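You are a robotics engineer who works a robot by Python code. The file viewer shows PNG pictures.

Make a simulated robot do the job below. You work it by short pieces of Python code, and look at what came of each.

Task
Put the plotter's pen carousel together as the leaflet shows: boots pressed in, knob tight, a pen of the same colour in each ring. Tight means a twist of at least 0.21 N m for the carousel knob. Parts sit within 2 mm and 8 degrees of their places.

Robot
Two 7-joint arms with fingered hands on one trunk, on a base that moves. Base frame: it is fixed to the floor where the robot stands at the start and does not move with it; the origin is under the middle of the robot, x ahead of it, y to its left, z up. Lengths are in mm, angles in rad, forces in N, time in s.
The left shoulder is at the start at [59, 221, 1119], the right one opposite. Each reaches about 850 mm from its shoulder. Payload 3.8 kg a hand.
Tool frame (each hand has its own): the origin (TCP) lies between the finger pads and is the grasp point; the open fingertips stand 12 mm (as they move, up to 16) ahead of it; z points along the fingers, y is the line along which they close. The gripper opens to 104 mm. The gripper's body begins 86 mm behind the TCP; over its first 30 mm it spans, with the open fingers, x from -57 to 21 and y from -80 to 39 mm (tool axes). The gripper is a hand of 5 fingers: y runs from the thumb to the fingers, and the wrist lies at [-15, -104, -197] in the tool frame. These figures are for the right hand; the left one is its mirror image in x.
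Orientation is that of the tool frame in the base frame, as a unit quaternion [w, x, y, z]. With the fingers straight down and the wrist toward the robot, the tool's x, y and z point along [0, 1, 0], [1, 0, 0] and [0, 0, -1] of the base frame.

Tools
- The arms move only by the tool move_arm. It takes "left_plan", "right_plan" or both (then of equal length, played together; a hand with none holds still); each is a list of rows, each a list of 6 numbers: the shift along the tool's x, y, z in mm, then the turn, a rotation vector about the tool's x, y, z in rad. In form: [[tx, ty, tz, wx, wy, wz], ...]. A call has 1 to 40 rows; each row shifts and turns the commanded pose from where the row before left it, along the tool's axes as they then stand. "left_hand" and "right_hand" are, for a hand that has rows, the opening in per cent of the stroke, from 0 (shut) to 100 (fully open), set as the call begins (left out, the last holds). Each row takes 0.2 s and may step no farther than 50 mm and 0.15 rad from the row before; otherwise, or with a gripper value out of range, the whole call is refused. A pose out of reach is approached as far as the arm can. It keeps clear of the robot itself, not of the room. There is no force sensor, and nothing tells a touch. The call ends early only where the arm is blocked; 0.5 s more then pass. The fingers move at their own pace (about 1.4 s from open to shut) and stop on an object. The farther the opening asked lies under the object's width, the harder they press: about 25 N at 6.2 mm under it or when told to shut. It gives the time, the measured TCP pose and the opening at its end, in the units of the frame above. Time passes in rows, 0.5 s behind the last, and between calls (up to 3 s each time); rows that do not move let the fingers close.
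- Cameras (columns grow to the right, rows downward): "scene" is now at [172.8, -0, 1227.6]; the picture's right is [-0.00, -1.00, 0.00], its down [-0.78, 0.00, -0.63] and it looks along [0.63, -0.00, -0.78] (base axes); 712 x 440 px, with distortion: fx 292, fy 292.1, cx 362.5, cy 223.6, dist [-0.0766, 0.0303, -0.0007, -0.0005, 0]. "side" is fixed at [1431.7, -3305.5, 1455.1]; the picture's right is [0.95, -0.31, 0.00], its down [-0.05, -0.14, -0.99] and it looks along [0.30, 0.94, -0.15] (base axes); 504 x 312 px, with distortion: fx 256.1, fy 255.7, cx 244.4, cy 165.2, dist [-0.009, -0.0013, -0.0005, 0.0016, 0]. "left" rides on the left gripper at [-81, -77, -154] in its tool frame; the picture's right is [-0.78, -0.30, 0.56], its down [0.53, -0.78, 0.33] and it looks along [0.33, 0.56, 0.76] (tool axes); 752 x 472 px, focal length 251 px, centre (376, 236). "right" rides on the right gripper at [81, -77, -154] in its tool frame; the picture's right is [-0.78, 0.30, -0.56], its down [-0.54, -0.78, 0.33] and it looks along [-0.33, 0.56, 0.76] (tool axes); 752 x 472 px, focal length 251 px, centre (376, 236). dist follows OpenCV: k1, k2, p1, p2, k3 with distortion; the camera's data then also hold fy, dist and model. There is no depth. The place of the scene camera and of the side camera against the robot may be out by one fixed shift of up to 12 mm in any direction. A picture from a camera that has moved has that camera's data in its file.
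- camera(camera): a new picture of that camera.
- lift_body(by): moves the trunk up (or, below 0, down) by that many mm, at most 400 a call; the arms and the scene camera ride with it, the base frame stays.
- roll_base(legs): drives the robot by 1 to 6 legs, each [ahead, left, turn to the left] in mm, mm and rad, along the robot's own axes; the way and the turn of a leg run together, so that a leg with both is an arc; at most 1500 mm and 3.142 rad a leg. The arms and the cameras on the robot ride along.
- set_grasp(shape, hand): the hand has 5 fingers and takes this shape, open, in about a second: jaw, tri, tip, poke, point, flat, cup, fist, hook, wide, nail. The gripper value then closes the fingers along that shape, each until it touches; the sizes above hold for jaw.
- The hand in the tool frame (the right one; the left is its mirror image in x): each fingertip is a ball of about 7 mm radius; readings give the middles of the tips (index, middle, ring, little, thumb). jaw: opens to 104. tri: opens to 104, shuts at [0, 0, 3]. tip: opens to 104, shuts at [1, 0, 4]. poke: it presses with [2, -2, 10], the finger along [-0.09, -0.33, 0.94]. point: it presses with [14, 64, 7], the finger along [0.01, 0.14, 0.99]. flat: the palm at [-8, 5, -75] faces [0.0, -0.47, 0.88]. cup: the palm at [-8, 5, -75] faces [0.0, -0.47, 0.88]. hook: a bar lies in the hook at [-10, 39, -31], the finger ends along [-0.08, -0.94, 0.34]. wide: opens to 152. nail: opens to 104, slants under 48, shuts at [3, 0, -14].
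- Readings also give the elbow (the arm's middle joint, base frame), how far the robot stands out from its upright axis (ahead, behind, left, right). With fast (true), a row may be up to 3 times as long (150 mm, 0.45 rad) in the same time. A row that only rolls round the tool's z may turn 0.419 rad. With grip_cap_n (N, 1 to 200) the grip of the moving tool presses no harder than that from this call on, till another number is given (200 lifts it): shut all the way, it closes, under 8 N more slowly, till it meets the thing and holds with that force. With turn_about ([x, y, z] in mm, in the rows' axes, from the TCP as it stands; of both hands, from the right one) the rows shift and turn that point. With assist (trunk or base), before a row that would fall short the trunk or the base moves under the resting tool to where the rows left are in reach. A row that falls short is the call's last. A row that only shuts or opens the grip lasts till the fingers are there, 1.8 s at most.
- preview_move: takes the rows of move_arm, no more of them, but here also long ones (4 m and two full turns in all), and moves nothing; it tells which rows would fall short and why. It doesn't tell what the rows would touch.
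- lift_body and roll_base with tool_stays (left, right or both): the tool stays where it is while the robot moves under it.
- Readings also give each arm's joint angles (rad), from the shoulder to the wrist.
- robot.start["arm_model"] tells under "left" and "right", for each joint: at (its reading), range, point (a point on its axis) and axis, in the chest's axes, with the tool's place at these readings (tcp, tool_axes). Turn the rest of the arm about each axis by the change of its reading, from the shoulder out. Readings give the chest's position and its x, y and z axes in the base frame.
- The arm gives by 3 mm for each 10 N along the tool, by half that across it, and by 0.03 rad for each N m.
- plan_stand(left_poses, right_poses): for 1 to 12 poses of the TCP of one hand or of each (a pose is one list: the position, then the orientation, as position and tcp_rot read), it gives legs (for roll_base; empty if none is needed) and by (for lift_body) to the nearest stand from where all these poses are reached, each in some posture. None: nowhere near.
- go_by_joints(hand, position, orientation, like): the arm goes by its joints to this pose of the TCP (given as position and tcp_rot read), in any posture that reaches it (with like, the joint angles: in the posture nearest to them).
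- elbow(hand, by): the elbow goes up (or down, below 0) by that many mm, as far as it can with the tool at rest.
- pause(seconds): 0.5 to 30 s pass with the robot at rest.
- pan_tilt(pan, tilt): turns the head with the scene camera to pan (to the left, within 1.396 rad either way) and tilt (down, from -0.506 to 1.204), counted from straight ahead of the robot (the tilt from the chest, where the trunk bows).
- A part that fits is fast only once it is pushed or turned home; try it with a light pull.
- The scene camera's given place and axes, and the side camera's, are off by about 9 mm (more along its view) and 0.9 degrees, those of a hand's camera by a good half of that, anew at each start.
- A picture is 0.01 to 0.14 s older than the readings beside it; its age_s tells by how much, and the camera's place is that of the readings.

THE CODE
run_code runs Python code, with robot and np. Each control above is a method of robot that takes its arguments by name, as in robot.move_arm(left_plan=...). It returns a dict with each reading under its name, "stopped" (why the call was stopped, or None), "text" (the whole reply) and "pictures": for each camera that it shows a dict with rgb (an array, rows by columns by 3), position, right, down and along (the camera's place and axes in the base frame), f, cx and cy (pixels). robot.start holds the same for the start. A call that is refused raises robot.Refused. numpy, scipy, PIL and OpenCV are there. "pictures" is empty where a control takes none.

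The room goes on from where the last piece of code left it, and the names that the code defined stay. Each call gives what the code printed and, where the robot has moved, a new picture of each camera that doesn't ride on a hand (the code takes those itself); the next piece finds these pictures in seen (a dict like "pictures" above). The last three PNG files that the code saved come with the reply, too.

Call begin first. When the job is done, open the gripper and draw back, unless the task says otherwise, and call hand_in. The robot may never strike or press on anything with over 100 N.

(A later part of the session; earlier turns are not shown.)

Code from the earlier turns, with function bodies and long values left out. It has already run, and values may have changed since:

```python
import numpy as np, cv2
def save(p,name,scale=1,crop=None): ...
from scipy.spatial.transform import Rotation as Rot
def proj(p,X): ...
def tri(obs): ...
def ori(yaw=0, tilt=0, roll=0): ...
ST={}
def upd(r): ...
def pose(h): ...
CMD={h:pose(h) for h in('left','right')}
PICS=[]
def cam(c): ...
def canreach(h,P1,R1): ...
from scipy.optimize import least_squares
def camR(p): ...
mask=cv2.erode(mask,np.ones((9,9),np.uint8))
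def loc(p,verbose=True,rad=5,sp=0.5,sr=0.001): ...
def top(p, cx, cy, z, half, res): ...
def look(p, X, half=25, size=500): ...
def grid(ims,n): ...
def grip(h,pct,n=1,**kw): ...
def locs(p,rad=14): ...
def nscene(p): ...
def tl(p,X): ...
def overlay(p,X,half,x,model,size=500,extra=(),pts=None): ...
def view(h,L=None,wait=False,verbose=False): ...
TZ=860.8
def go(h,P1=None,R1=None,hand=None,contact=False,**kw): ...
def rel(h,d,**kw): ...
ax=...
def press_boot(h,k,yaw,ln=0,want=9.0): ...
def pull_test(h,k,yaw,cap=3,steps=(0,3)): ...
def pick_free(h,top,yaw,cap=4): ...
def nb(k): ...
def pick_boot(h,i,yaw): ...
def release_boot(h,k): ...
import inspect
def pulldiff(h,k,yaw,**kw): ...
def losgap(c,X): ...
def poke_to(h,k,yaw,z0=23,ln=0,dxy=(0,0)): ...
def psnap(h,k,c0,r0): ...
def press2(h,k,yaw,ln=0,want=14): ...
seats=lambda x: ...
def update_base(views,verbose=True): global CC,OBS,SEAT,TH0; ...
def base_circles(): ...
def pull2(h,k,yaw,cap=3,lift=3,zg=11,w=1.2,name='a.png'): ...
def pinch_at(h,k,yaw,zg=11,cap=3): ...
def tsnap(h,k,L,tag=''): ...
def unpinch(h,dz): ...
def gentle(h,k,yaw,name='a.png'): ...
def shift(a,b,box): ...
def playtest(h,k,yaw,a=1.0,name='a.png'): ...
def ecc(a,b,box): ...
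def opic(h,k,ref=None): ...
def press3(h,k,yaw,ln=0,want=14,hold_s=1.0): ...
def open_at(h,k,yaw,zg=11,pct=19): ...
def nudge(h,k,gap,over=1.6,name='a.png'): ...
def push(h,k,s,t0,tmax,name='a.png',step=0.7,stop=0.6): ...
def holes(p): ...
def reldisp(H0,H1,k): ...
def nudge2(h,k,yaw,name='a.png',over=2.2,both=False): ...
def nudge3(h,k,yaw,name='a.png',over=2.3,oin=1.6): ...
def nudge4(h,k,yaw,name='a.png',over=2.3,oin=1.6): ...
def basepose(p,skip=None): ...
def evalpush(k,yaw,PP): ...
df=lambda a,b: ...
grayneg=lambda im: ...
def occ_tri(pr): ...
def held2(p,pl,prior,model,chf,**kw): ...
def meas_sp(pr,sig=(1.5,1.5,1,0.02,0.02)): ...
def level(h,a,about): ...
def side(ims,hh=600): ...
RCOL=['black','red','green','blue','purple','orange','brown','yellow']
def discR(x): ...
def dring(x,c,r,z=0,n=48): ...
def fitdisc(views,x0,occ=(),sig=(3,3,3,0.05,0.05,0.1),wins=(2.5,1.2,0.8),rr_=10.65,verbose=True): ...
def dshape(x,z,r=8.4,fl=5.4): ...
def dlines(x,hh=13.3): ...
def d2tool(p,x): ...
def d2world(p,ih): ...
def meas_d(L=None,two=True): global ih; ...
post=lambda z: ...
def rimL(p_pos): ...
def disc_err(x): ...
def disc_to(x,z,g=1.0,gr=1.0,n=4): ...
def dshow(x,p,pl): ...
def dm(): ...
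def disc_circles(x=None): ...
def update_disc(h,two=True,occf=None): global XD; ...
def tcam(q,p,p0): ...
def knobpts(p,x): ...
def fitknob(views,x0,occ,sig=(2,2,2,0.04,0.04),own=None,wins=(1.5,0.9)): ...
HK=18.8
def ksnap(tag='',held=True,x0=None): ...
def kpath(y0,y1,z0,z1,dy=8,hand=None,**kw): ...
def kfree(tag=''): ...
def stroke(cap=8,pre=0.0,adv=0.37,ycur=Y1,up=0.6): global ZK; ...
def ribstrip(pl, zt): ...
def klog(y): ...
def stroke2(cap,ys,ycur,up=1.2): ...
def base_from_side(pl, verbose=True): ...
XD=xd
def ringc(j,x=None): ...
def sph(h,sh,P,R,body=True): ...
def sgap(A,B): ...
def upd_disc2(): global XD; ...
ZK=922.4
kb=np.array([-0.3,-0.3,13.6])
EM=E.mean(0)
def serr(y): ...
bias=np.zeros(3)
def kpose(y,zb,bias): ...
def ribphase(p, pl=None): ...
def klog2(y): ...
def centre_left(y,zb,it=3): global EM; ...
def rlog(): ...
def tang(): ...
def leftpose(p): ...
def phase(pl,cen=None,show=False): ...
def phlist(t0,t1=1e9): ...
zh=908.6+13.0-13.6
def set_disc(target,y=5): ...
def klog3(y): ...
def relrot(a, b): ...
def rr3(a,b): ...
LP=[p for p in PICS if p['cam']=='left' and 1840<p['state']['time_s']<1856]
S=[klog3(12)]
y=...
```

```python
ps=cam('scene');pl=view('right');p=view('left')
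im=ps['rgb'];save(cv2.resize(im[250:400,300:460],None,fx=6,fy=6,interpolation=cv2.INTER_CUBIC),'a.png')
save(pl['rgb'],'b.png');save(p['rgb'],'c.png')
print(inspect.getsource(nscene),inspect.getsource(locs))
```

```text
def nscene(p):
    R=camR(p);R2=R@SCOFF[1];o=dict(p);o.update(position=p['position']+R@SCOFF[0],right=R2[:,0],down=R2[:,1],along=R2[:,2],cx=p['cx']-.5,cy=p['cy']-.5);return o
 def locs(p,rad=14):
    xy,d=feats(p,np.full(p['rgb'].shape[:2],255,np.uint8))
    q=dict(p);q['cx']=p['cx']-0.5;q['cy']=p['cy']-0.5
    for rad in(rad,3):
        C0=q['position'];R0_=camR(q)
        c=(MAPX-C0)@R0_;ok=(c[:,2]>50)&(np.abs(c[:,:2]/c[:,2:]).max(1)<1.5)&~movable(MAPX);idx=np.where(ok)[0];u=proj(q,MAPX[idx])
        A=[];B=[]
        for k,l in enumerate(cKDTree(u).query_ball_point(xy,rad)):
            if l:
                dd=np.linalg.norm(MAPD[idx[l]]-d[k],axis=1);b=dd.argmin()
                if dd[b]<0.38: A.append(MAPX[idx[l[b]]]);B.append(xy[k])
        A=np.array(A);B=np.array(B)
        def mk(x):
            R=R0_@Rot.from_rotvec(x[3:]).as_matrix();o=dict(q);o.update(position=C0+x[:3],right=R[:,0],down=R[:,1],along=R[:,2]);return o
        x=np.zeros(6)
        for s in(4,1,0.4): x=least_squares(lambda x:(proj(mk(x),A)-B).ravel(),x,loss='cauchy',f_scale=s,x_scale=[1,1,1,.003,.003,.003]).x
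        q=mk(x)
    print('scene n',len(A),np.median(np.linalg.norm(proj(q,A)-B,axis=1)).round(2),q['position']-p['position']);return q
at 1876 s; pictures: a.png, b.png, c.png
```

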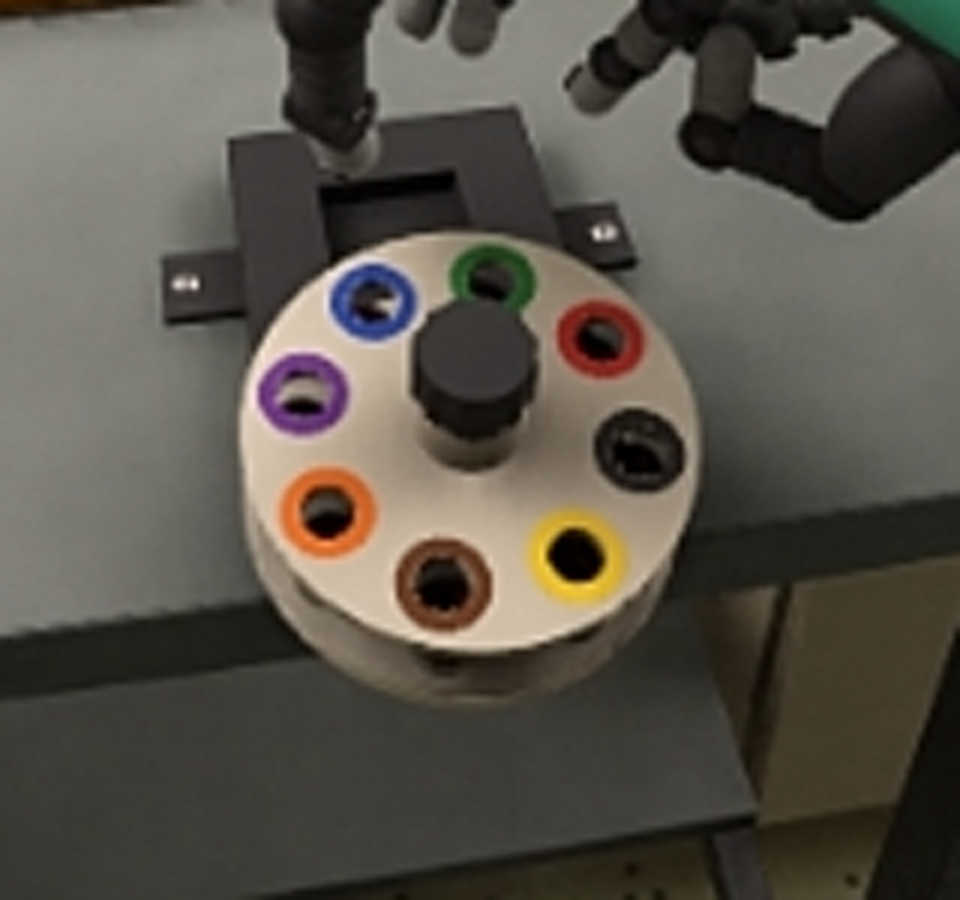

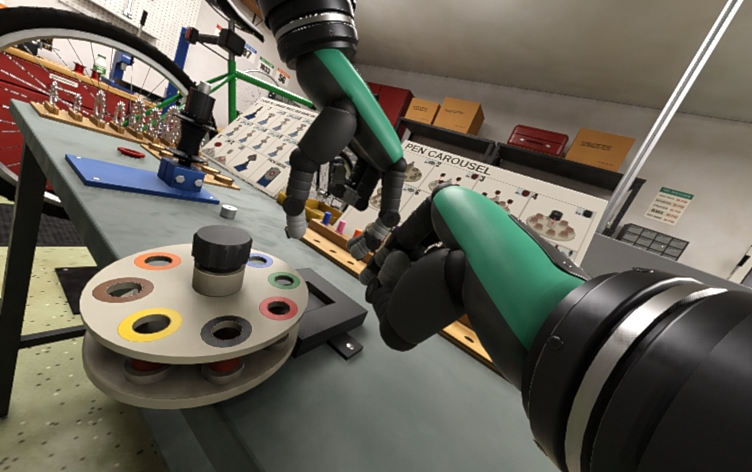

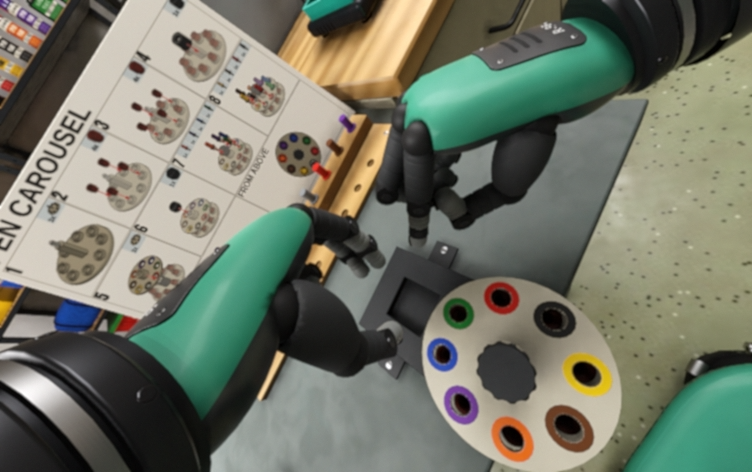

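```python
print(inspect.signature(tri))
UL=dict(red=(501,298),black=(555,319),yellow=(588,374),brown=(569,430),orange=(513,437),purple=(461,404),blue=(442,354),green=(458,313))
UR=dict(yellow=(150,325),black=(226,331),red=(279,308),green=(284,281),orange=(157,262),brown=(124,291))
def f(x):
    o=[]
    for v,U in((p,UL),(pl,UR)):
        for c,u in U.items(): o.append(proj(v,[ringc(RCOL.index(c),x)])[0]-u)
    return np.ravel(o)
s=least_squares(f,[460,-20,900,0,0,np.radians(-100)],x_scale=[1,1,1,.02,.02,.02]);print(s.x[:3],np.degrees(s.x[3:]),np.abs(s.fun).mean())
XM=fitdisc([p,pl],s.x,[],sig=(3,3,3,0.1,0.1,0.1))
Rd=discR(XM);print('base plate top centre',XM[:3]+Rd@[0,0,882.3-908.4],'knob top',XM[:3]+Rd@[0,0,32.5])
qs=locs(ps)
ex=[dring(XM,(0,0),54,0,96),dring(XM,(0,0),54,882.3-908.4,96),dring(XM,(0,0),54,876.3-908.4,96),dring(XM,(0,0),13.1,32.5)]
save(side([overlay(pl,XM[:3]-[0,0,15],75,None,None,750,ex),overlay(p,XM[:3]-[0,0,15],75,None,None,750,ex)],750),'a.png')
save(top(qs,480,-10,TZ,110,0.3),'b.png')
```

```text
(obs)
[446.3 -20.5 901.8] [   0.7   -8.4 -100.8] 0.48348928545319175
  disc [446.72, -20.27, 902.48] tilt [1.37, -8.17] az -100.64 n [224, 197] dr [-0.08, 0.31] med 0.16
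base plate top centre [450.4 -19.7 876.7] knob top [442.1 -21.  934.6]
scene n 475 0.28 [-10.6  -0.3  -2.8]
at 1876 s; pictures: a.png, b.png
```

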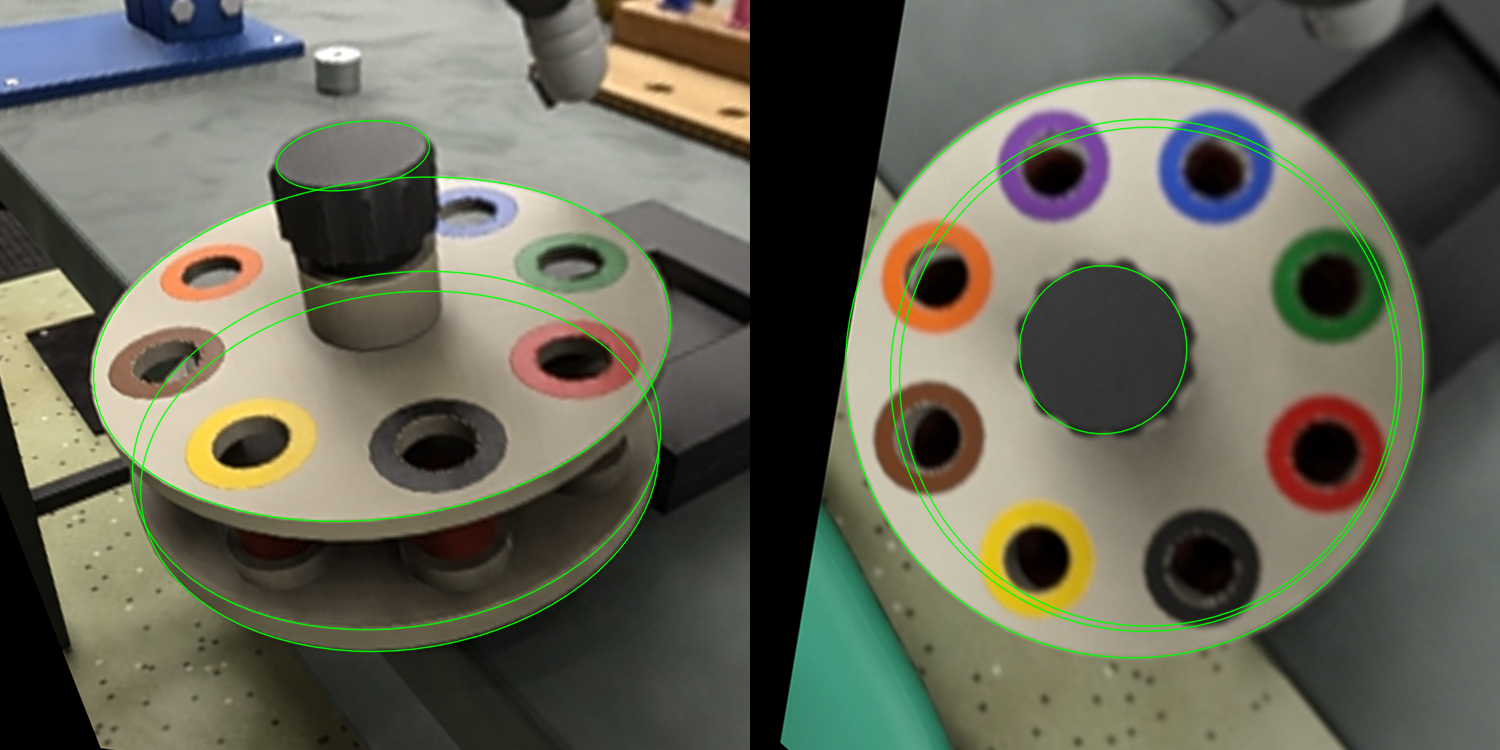

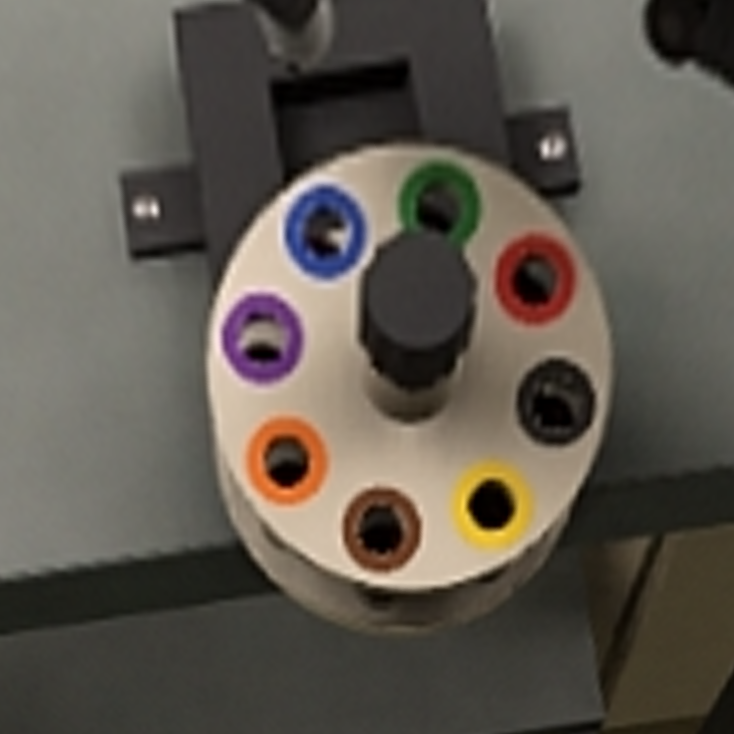

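```python
rel('right',[0,-55,8],n=5,quiet=True)
rel('left',[8,0,55],n=6,quiet=True)
ax=Rd[:,2];KT=XM[:3]+Rd@[0,0,32.5]
Rtl=Rot.from_rotvec([XM[3],XM[4],0]).as_matrix();Rp=Rtl@ori(45,0)
print(canreach('left',KT+ax*50,Rp),canreach('left',KT-ax*6,Rp))
go('left',KT+ax*58,Rp,hand=44,quiet=True,step=25,grip_cap_n=200);print(ST['left_joint angles'],ST['left_elbow'])
go('left',KT+ax*32,quiet=True,step=9)
def meas_m(x0=None,sig=(2,2,2,0.05,0.05,0.05)):
    global XM
    p=view('left');pl=view('right');x0=XM if x0 is None else x0
    occ=occ_tri(p)+[(x0[:3]+discR(x0)@[0,0,z],14.3) for z in(18,24,28)]
    XM=fitdisc([p,pl],x0,occ,sig=sig);return p,pl
upd(robot.pause(seconds=0.5));p,pl=meas_m();Rd=discR(XM);KT=XM[:3]+Rd@[0,0,32.5]
print('knob top in tool',tl(p,KT),ST['left_fingertips'])
ex=[dring(XM,(0,0),54,0,96),dring(XM,(0,0),13.1,32.5)]
save(side([overlay(pl,XM[:3]+[0,0,5],75,None,None,750,ex),overlay(p,XM[:3]+[0,0,5],75,None,None,750,ex)],750),'a.png')
```

```text
!! off after rel left [-1.  -6.2 -2.6] time_s: 1878.7
left_position: [541.1, -6.4, 991.3]
left_tcp_rot: [0.0, 0.857, 0.515, 0.001]
left_opening: 41.6
left_shape: tri
left_fingertips: [[-9.0, 27.4, 4.1], [7.7, 27.3, 3.9], [25.7, -6.9, -56.1], [36.1, -7.0, -62.6], [-0.2, -27.7, 3.7]]
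left_joint angles: [2.03, 0.571, -1.696, 1.798, 1.344, -
Traceback (most recent call last):
  File "code212", line 2, in <module>
    rel('left',[8,0,55],n=6,quiet=True)
    ~~~^^^^^^^^^^^^^^^^^^^^^^^^^^^^^^^^
  File "code76", line 6, in rel
    print('!! off after rel',h,e.round(1),r['text'][:300]);raise RuntimeError('off')
                                                           ^^^^^^^^^^^^^^^^^^^^^^^^^
RuntimeError: off
at 1879 s; pictures: scene, side
```

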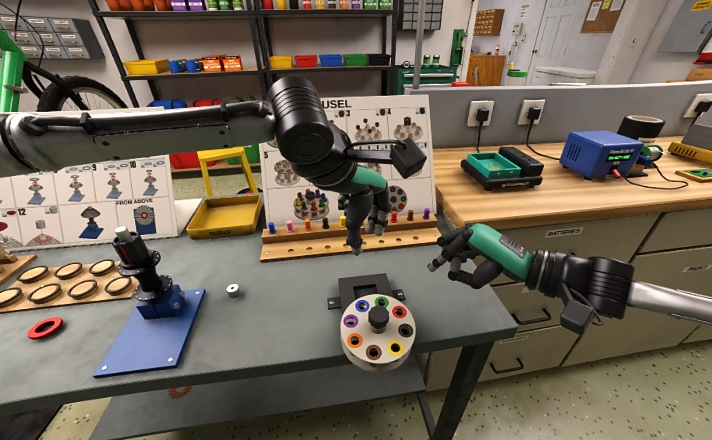

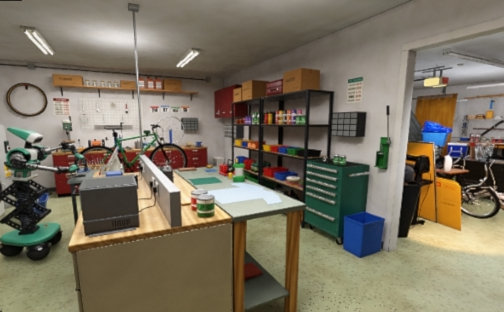

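```python
print(np.degrees(Rot.from_matrix(pose('left')[1]@CMD['left'][1].T).as_rotvec()))
CMD['left']=(pose('left')[0],CMD['left'][1])
ax=Rd[:,2];KT=XM[:3]+Rd@[0,0,32.5]
Rtl=Rot.from_rotvec([XM[3],XM[4],0]).as_matrix();Rp=Rtl@ori(45,0)
ok=canreach('left',KT+ax*58,Rp) and canreach('left',KT-ax*6,Rp);print(ok);assert ok
go('left',KT+ax*58,Rp,hand=44,quiet=True,step=25,grip_cap_n=200);print(ST['left_joint angles'],ST['left_elbow'],pose('left')[0]-CMD['left'][0])
go('left',KT+ax*32,quiet=True,step=9)
def meas_m(x0=None,sig=(2,2,2,0.05,0.05,0.05)):
    global XM
    p=view('left');pl=view('right');x0=XM if x0 is None else x0
    occ=occ_tri(p)+[(x0[:3]+discR(x0)@[0,0,z],14.3) for z in(18,24,28)]
    XM=fitdisc([p,pl],x0,occ,sig=sig);return p,pl
upd(robot.pause(seconds=0.5));p,pl=meas_m();Rd=discR(XM);KT=XM[:3]+Rd@[0,0,32.5]
print('knob top in tool',tl(p,KT),ST['left_fingertips'],p['Pt']-pose('left')[0])
ex=[dring(XM,(0,0),54,0,96),dring(XM,(0,0),13.1,32.5)]
save(side([overlay(pl,XM[:3]+[0,0,5],75,None,None,750,ex),overlay(p,XM[:3]+[0,0,5],75,None,None,750,ex)],750),'a.png')
```

```text
[ 0.1 -0.1  0. ]
True
[2.257, 0.126, -1.805, 1.904, 1.47, -1.833, 2.473] [319.1, 230.5, 1256.3] [-1.7  2.5 -0.7]
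  disc [446.54, -20.37, 902.84] tilt [1.24, -8.12] az -100.61 n [185, 188] dr [-0.25, 0.24] med 0.1
knob top in tool [-1.6 -0.9 30.4] [[-8.6, 30.0, 3.8], [7.9, 30.6, 4.0], [25.7, -6.9, -56.1], [36.1, -7.0, -62.6], [-0.4, -30.0, 2.5]] [ 0.6  0.8 -0.5]
at 1882 s; pictures: scene, side, a.png
```

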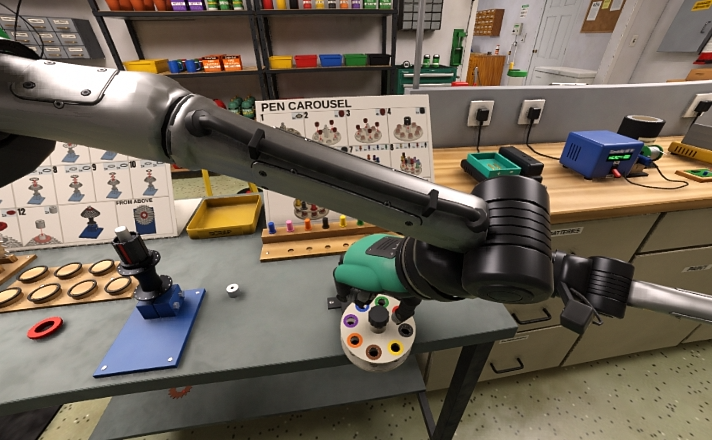

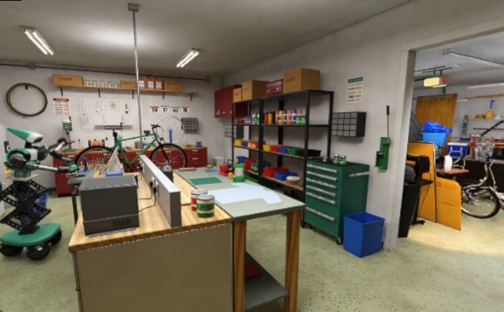

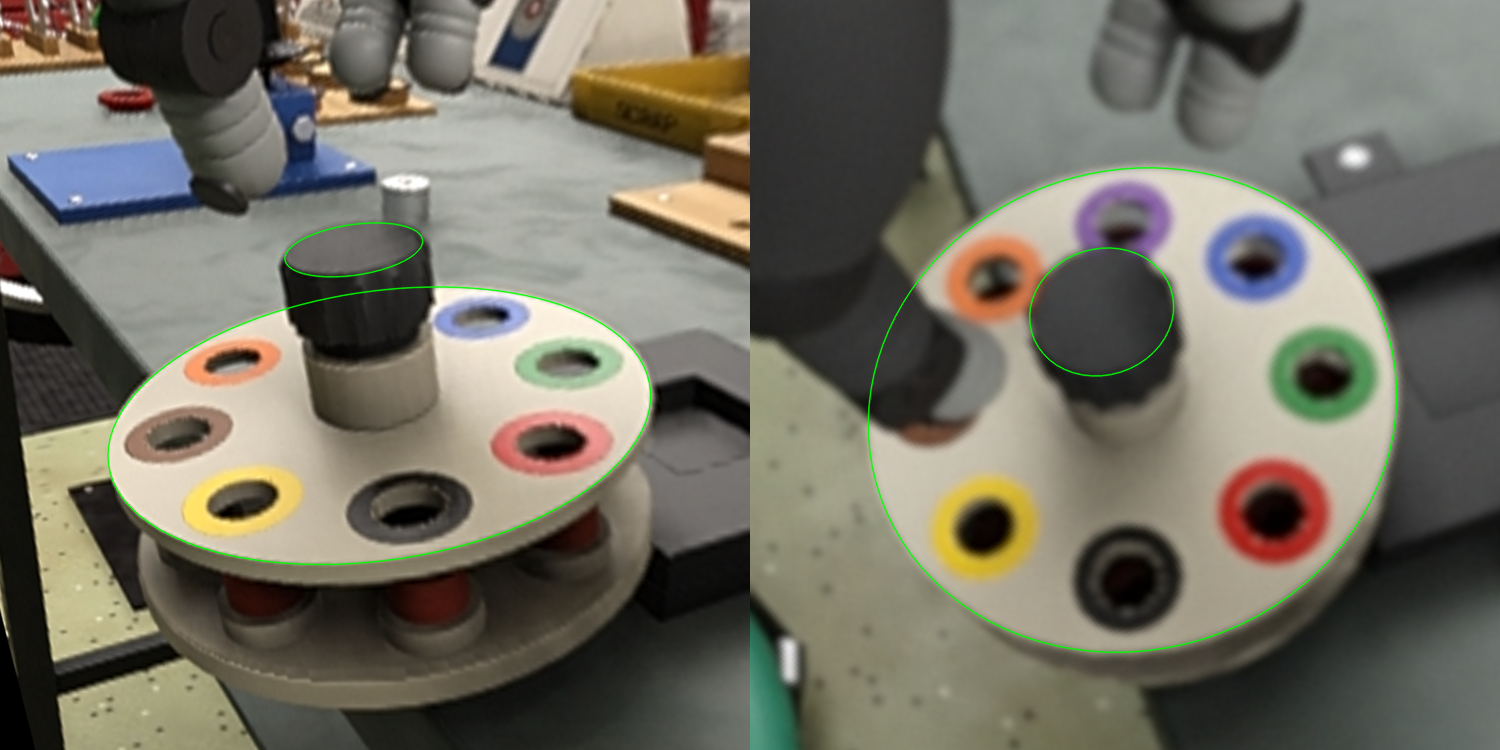

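```python
print(XM, KT, ax)
print(pose('left'), CMD['left'])
```

```text
[446.5 -20.4 902.8   0.   -0.1  -1.8] [441.9 -21.1 935. ] [-0.1 -0.   1. ]
(array([436.5, -21. , 965.6]), array([[-0.7,  0.7,  0.1],
       [ 0.7,  0.7,  0. ],
       [-0.1,  0.1, -1. ]])) (array([437.6, -21.8, 966.3]), array([[-0.7,  0.7,  0.1],
       [ 0.7,  0.7,  0. ],
       [-0.1,  0.1, -1. ]]))
at 1882 s; pictures: none, as the robot has not moved
```

```python
np.set_printoptions(precision=3,suppress=True)
p,pl=meas_m()
save(p,'a.png',1.6);save(pl,'b.png',1.6)
s=cam('scene');save(s,'c.png',2)
```

```text
  disc [446.46, -20.45, 902.93] tilt [1.24, -8.11] az -100.62 n [185, 188] dr [-0.26, 0.23] med 0.1
at 1882 s; pictures: a.png, b.png, c.png
```

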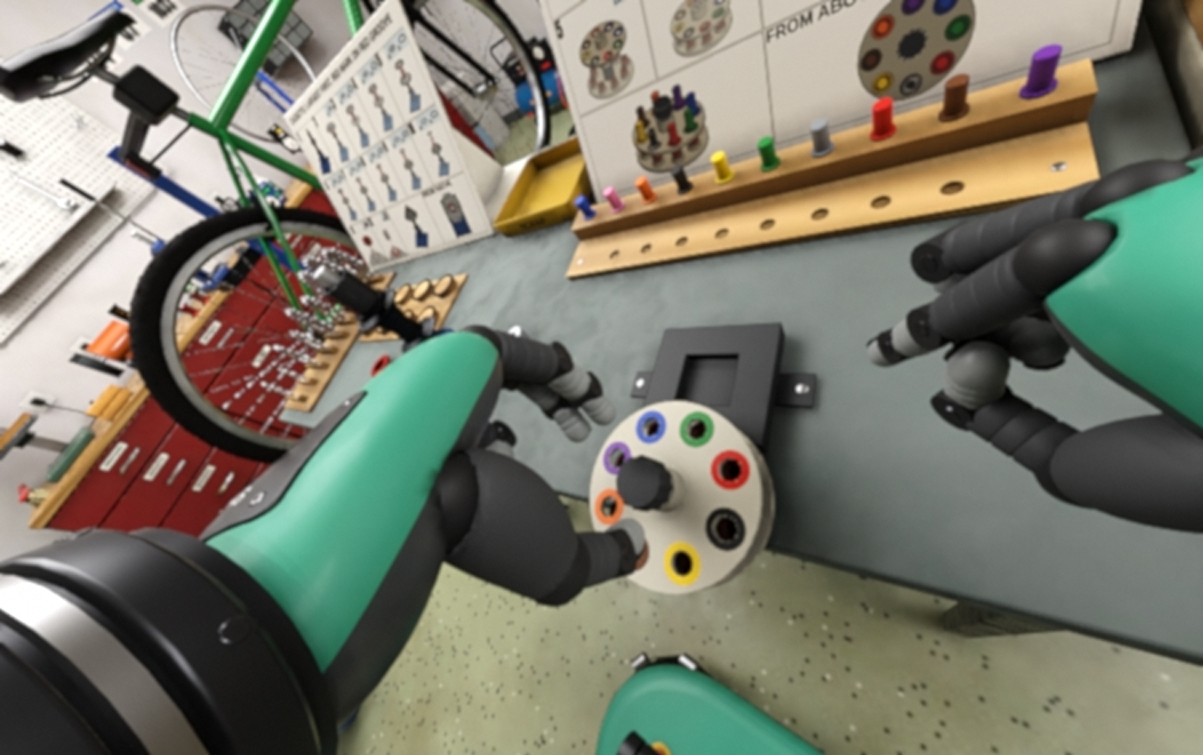

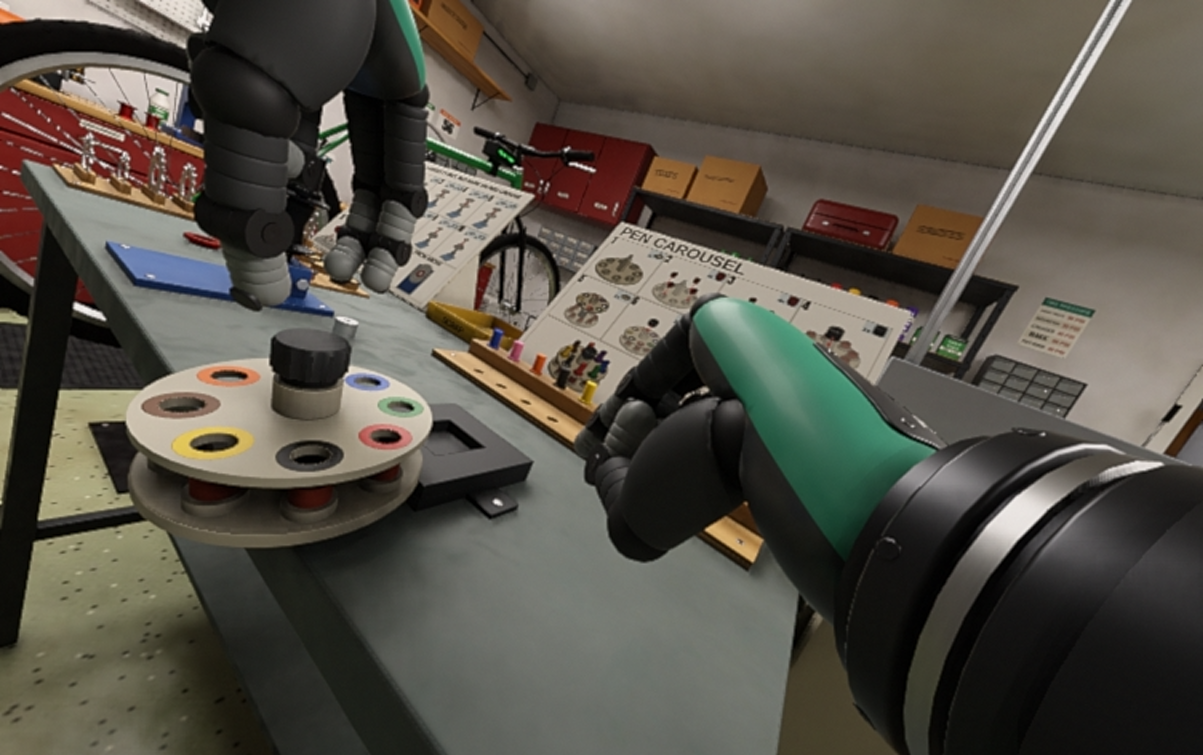

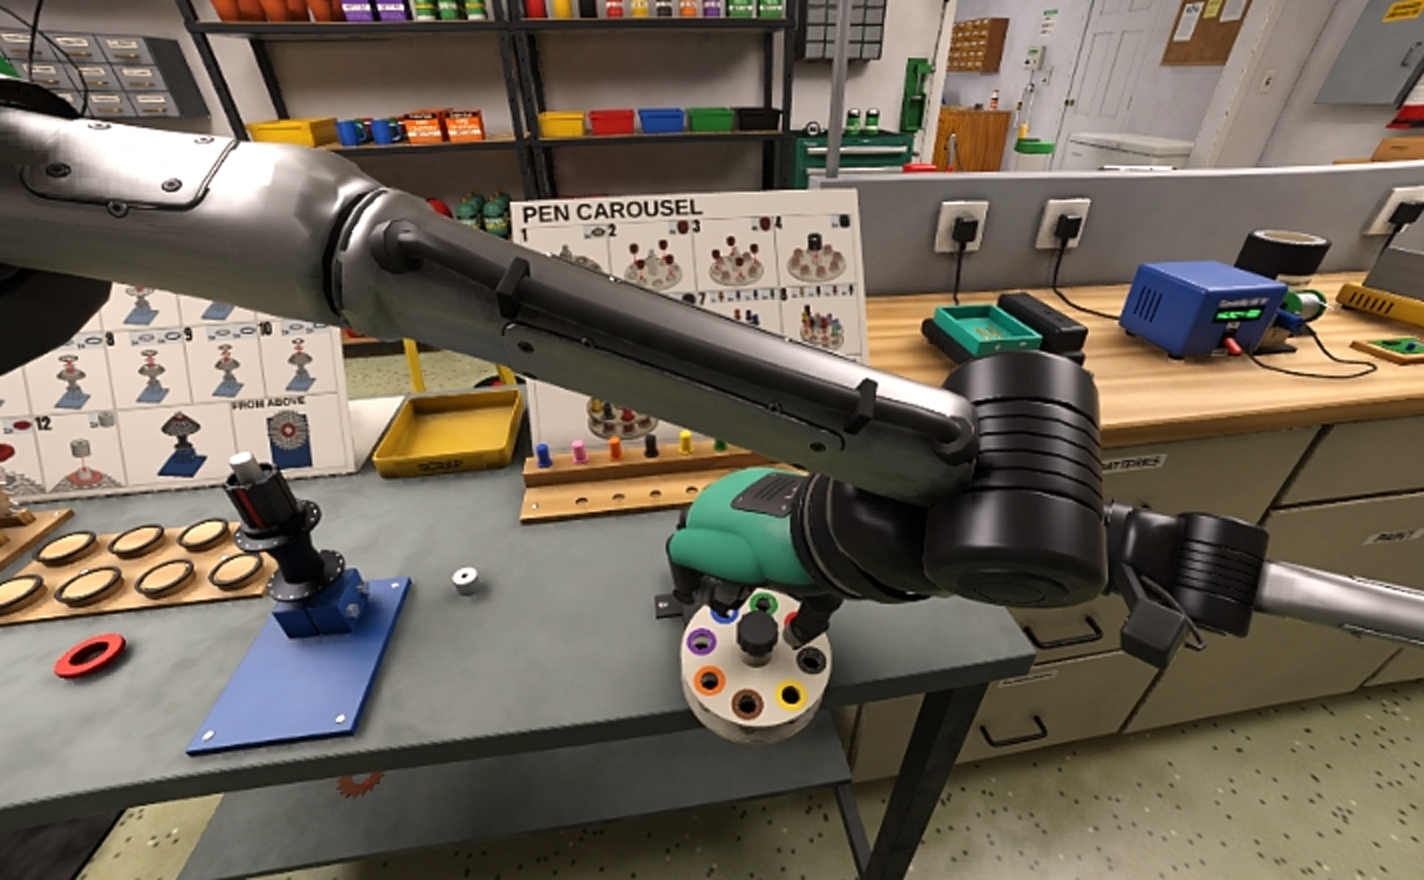

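```python
print(kb,bias,zh,EM)
def ktop(): return XM[:3]+discR(XM)@[0,0,32.5]
def appr(tz,it=3,tol=0.5):
    for i in range(it):
        p,pl=meas_m();t=tl(p,ktop());e=t-np.array([-0.3,-0.3,tz]);print('  knob top in tool',t.round(2))
        if np.abs(e[:2]).max()<tol and abs(e[2])<0.9: return p,pl
        rel('left',p['Rt']@e*(0.9 if np.linalg.norm(e)>3 else 0.8),n=max(2,int(np.linalg.norm(e)/6)),quiet=True)
    p,pl=meas_m();print('  knob top in tool',tl(p,ktop()).round(2));return p,pl
p,pl=appr(14,it=2)
print(np.array(ST['left_fingertips']).round(1))
save(grid([look(p,ktop(),50),look(pl,ktop(),50)],2),'a.png')
```

```text
[-0.3 -0.3 13.6] [0. 0. 0.] 908.0 [-0.964 -4.129 -3.211]
  disc [446.49, -20.32, 902.86] tilt [1.27, -8.11] az -100.61 n [185, 188] dr [-0.25, 0.24] med 0.09
  knob top in tool [-1.55 -0.95 30.47]
  disc [446.62, -20.41, 903.08] tilt [1.2, -8.06] az -100.61 n [182, 188] dr [-0.2, 0.22] med 0.11
  knob top in tool [-0.76 -2.14 16.12]
  disc [446.71, -20.68, 903.08] tilt [1.23, -8.03] az -100.57 n [180, 188] dr [-0.19, 0.25] med 0.16
  knob top in tool [-0.42 -0.15 14.23]
[[ -8.6  30.    3.8]
 [  7.9  30.6   4. ]
 [ 25.7  -6.9 -56.1]
 [ 36.1  -7.  -62.6]
 [ -0.4 -30.    2.5]]
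at 1884 s; pictures: scene, side, a.png
```

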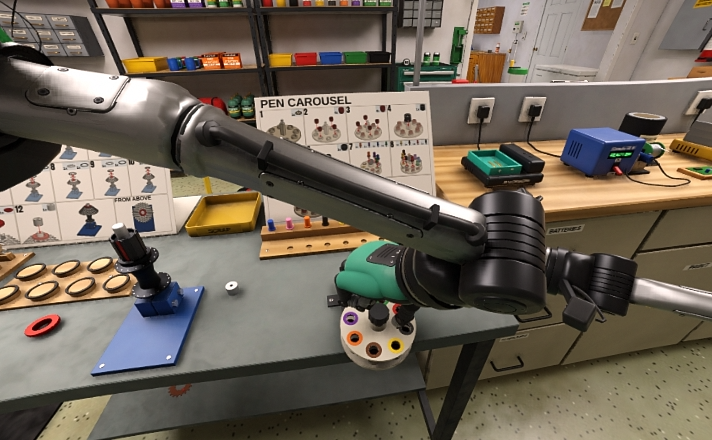

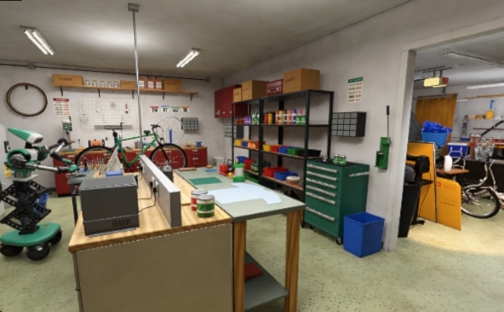

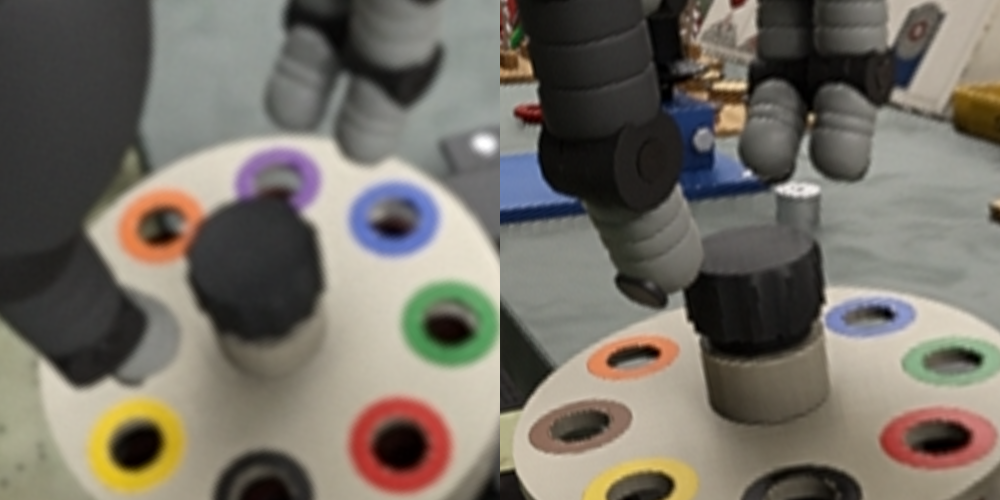

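```python
p,pl=appr(-7,it=3)
print(np.array(ST['left_fingertips']).round(1))
save(grid([look(p,ktop(),50),look(pl,ktop(),50)],2),'a.png')
```

```text
disc [446.68, -20.67, 903.06] tilt [1.21, -8.02] az -100.58 n [180, 188] dr [-0.19, 0.26] med 0.16
  knob top in tool [-0.38 -0.15 14.22]
  disc [446.85, -20.16, 902.73] tilt [1.29, -8.11] az -100.59 n [149, 172] dr [-0.16, 0.26] med 0.12
  knob top in tool [-0.38 -0.66 -4.71]
  disc [446.89, -20.01, 902.82] tilt [1.28, -8.05] az -100.64 n [149, 169] dr [-0.13, 0.25] med 0.19
  knob top in tool [-0.53 -0.17 -6.37]
[[ -8.6  30.    3.8]
 [  7.9  30.6   4. ]
 [ 25.7  -6.9 -56.1]
 [ 36.1  -7.  -62.6]
 [ -0.4 -30.    2.5]]
at 1886 s; pictures: scene, side, a.png
```

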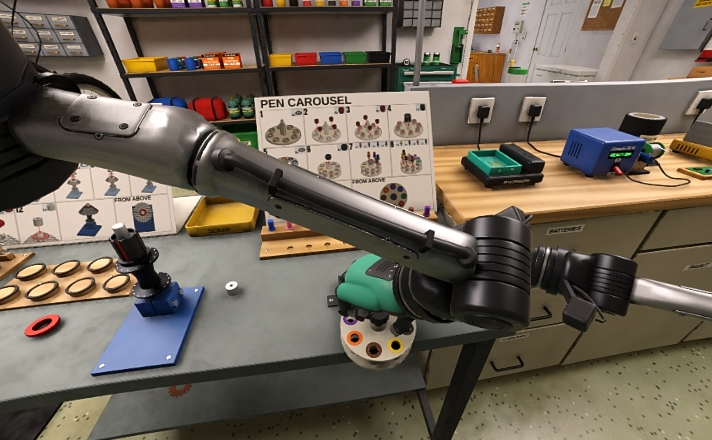

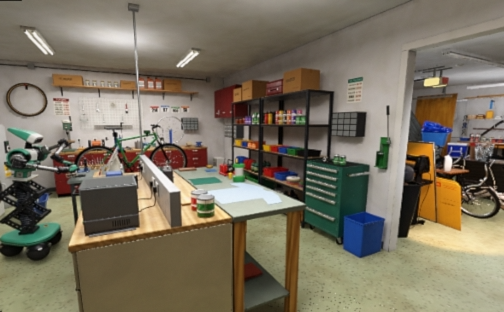

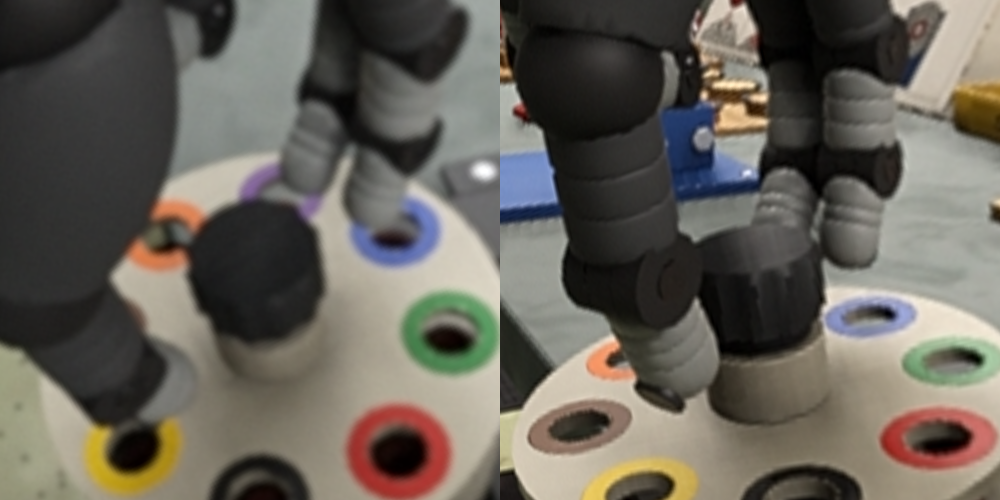

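```python
grip('left',0,grip_cap_n=6);upd(robot.pause(seconds=0.8))
print(np.array(ST['left_fingertips']).round(1),ST.get('left_opening'))
p,pl=meas_m();print(tl(p,ktop()).round(2))
grip('left',0,grip_cap_n=12);upd(robot.pause(seconds=0.5))
print(np.array(ST['left_fingertips']).round(1))
p,pl=meas_m();print(tl(p,ktop()).round(2))
save(grid([look(p,ktop(),50),look(pl,ktop(),50)],2),'a.png')
```

```text
[[ -8.6  17.5   3.7]
 [  9.7  17.8   4. ]
 [ 25.3  -6.6 -63.4]
 [ 36.4  -7.  -67.7]
 [  0.4 -20.6   2.7]] 22.0
  disc [446.07, -20.99, 902.7] tilt [1.34, -7.98] az -101.33 n [134, 178] dr [-0.15, 0.25] med 0.2
[-0.59 -1.23 -6.51]
[[ -8.6  17.5   3.7]
 [  9.4  16.9   4.5]
 [ 24.9  -5.6 -65.3]
 [ 37.   -6.3 -70.7]
 [  0.1 -20.3   3.4]]
  disc [446.65, -20.49, 902.95] tilt [1.31, -8.02] az -102.39 n [130, 182] dr [-0.16, 0.22] med 0.16
[-0.74 -0.57 -6.86]
at 1890 s; pictures: scene, side, a.png
```

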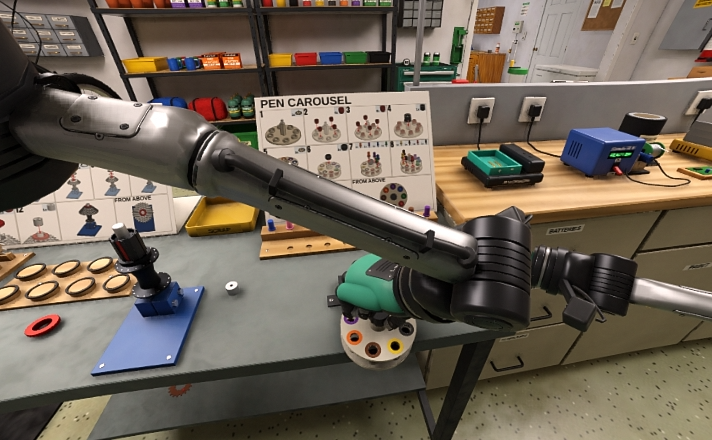

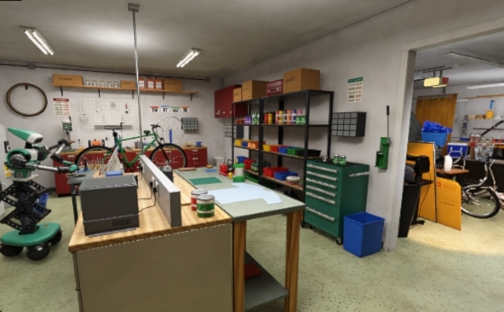

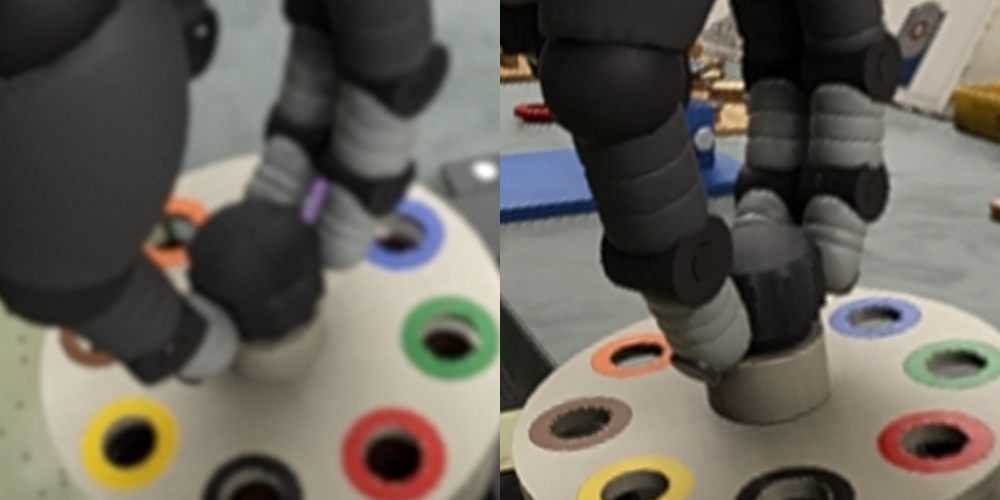

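```python
def x_from(P,R):
    az=R[:,2];v=np.cross([0,0,1],az);s=np.linalg.norm(v);rv=v/max(s,1e-9)*np.arctan2(s,az[2])
    Rr=Rot.from_rotvec(rv).as_matrix().T@R
    return np.r_[P,rv[0],rv[1],np.arctan2(Rr[1,0],Rr[0,0])]
def inh(p): return tl(p,XM[:3]),p['Rt'].T@discR(XM)
def meas_h(useR=True,verbose=True):
    global XM,IH
    p=view('left');pl=view('right');x0=x_from(p['Pt']+p['Rt']@IH[0],p['Rt']@IH[1])
    occ=occ_tri(p)+[(x0[:3]+discR(x0)@[0,0,z],14.3) for z in(18,24,28)]+[(c[:3],c[3]) for c in sph('right','poke',pl['Pt'],pl['Rt'],False)]
    XM=fitdisc([p,pl] if useR else [p],x0,occ,sig=(2,2,2,.04,.04,.04),verbose=verbose);IH=inh(p)
    if verbose: print('  in hand',IH[0].round(2),'axis',np.degrees(IH[1][:2,2]).round(2))
    return p,pl
IH=inh(p)
rel('left',[1,0,10],n=5,quiet=True)
p,pl=meas_h()
save(grid([look(p,ktop(),70),look(pl,XM[:3],70)],2),'a.png')
```

```text
disc [446.9, -21.2, 912.87] tilt [1.24, -7.35] az -102.72 n [130, 182] dr [-0.2, 0.16] med 0.13
  in hand [-1.03 -0.88 25.64] axis [-0.28  1.03]
at 1891 s; pictures: scene, side, a.png
```

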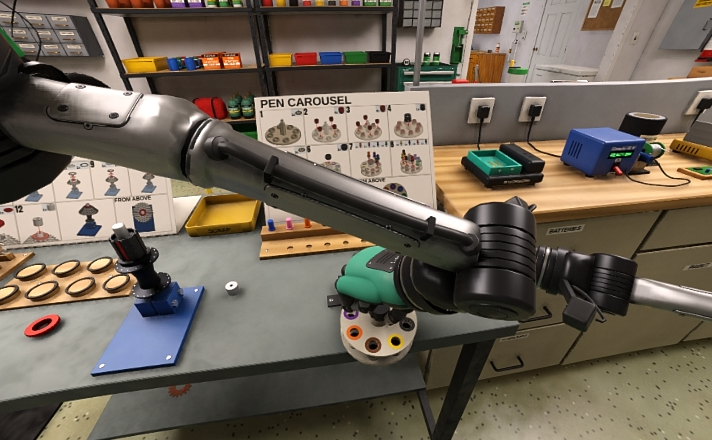

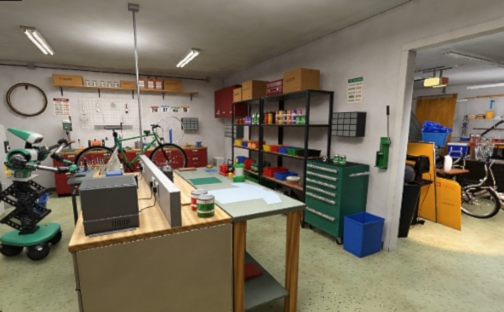

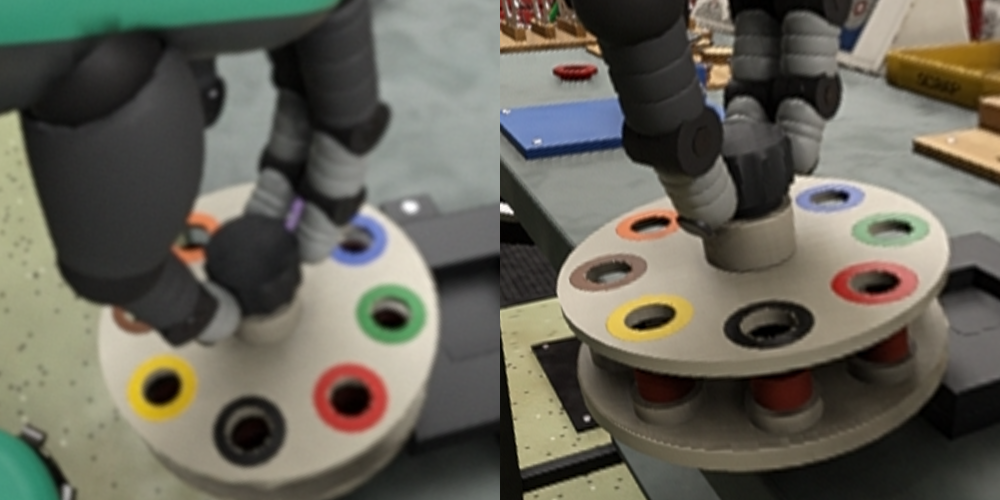

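```python
p_empty,pl_empty=p,pl
rel('left',[3,0,28],n=7,quiet=True)
go('left',CMD['left'][0]+[35,8,0],ori(45,0),n=10,quiet=True)
p,pl=meas_h()
ims=[]
for q in PICS[::-1]:
    if q['cam']=='left' and abs(q['state']['left_position'][2]-965.6)<2 if 'left_position' in q['state'] else False:
        break
print(list(q['state'].keys()))
save(grid([look(p,XM[:3],90),look(pl,XM[:3],90)],2),'a.png')
```

```text
disc [481.46, -13.91, 940.52] tilt [-0.01, 0.82] az -102.69 n [131, 99] dr [-0.13, 0.05] med 0.19
  in hand [-0.29 -1.07 26.14] axis [-0.59  0.73]
['stopped', 'text', 'time_s', 'left_position', 'left_tcp_rot', 'left_opening', 'left_shape', 'left_fingertips', 'left_joint angles', 'left_elbow', 'right_position', 'right_tcp_rot', 'right_opening', 'right_shape', 'right_fingertips', 'right_joint angles', 'right_elbow', 'trunk travel left (down, up)', 'robot x, y, heading', 'stands out', 'chest position', 'chest axes', 'head pan, tilt', "right joints allow a turn about the tool's z of", 'taken', "left joints allow a turn about the tool's z of", 'right hand out of reach, approached as far as the arm can']
at 1896 s; pictures: scene, side, a.png
```

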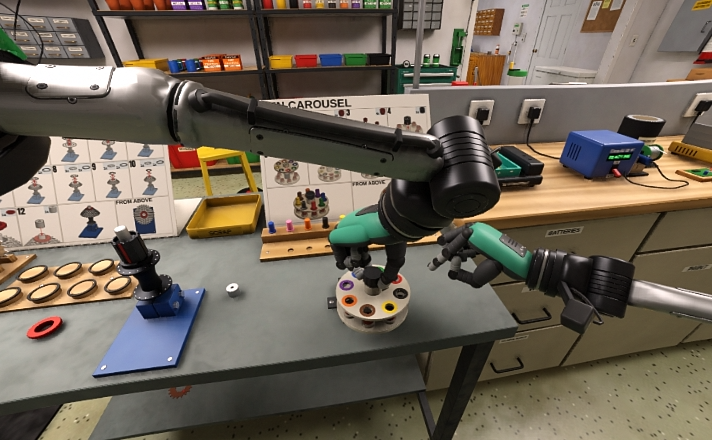

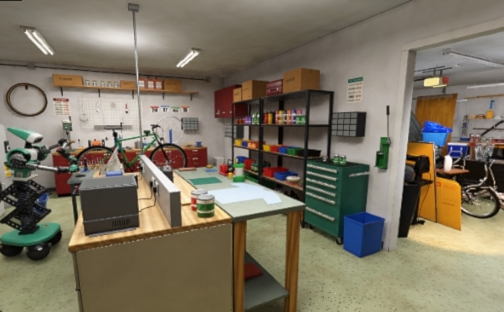

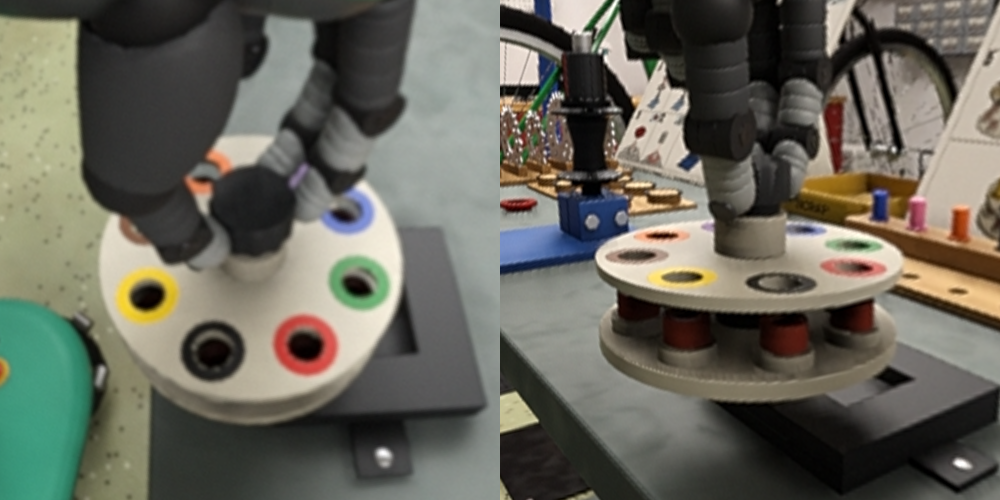

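```python
print(q['id'],len(PICS))
qa=loc(q,verbose=False)
cands=[r for r in PICS[-30:] if r['cam']=='right']
qb=loc(cands[0],verbose=False)
ZHo=876.3
def sq(c,a,h,z):
    t=np.radians(a)+np.pi/4+np.arange(4)*np.pi/2;return np.c_[c[0]+h*2**.5*np.cos(t),c[1]+h*2**.5*np.sin(t),np.full(4,z)]
ims=[]
for pp in(qa,p_empty,qb):
    im=top(pp,533,-4.6,ZHo,50,0.2);im=np.clip(im.astype(float)*2.2,0,255).astype(np.uint8)
    S=sq((533.1,-4.6),8.4,20,ZHo);u=np.c_[(45.4-S[:,1])/0.2,(583-S[:,0])/0.2]
    cv2.polylines(im,[(u*16).astype(np.int32)],True,(0,255,0),1,cv2.LINE_AA,4);ims.append(im[:500,:500])
save(grid(ims,3),'a.png')
```

```text
1689 1691
at 1896 s; pictures: a.png
```

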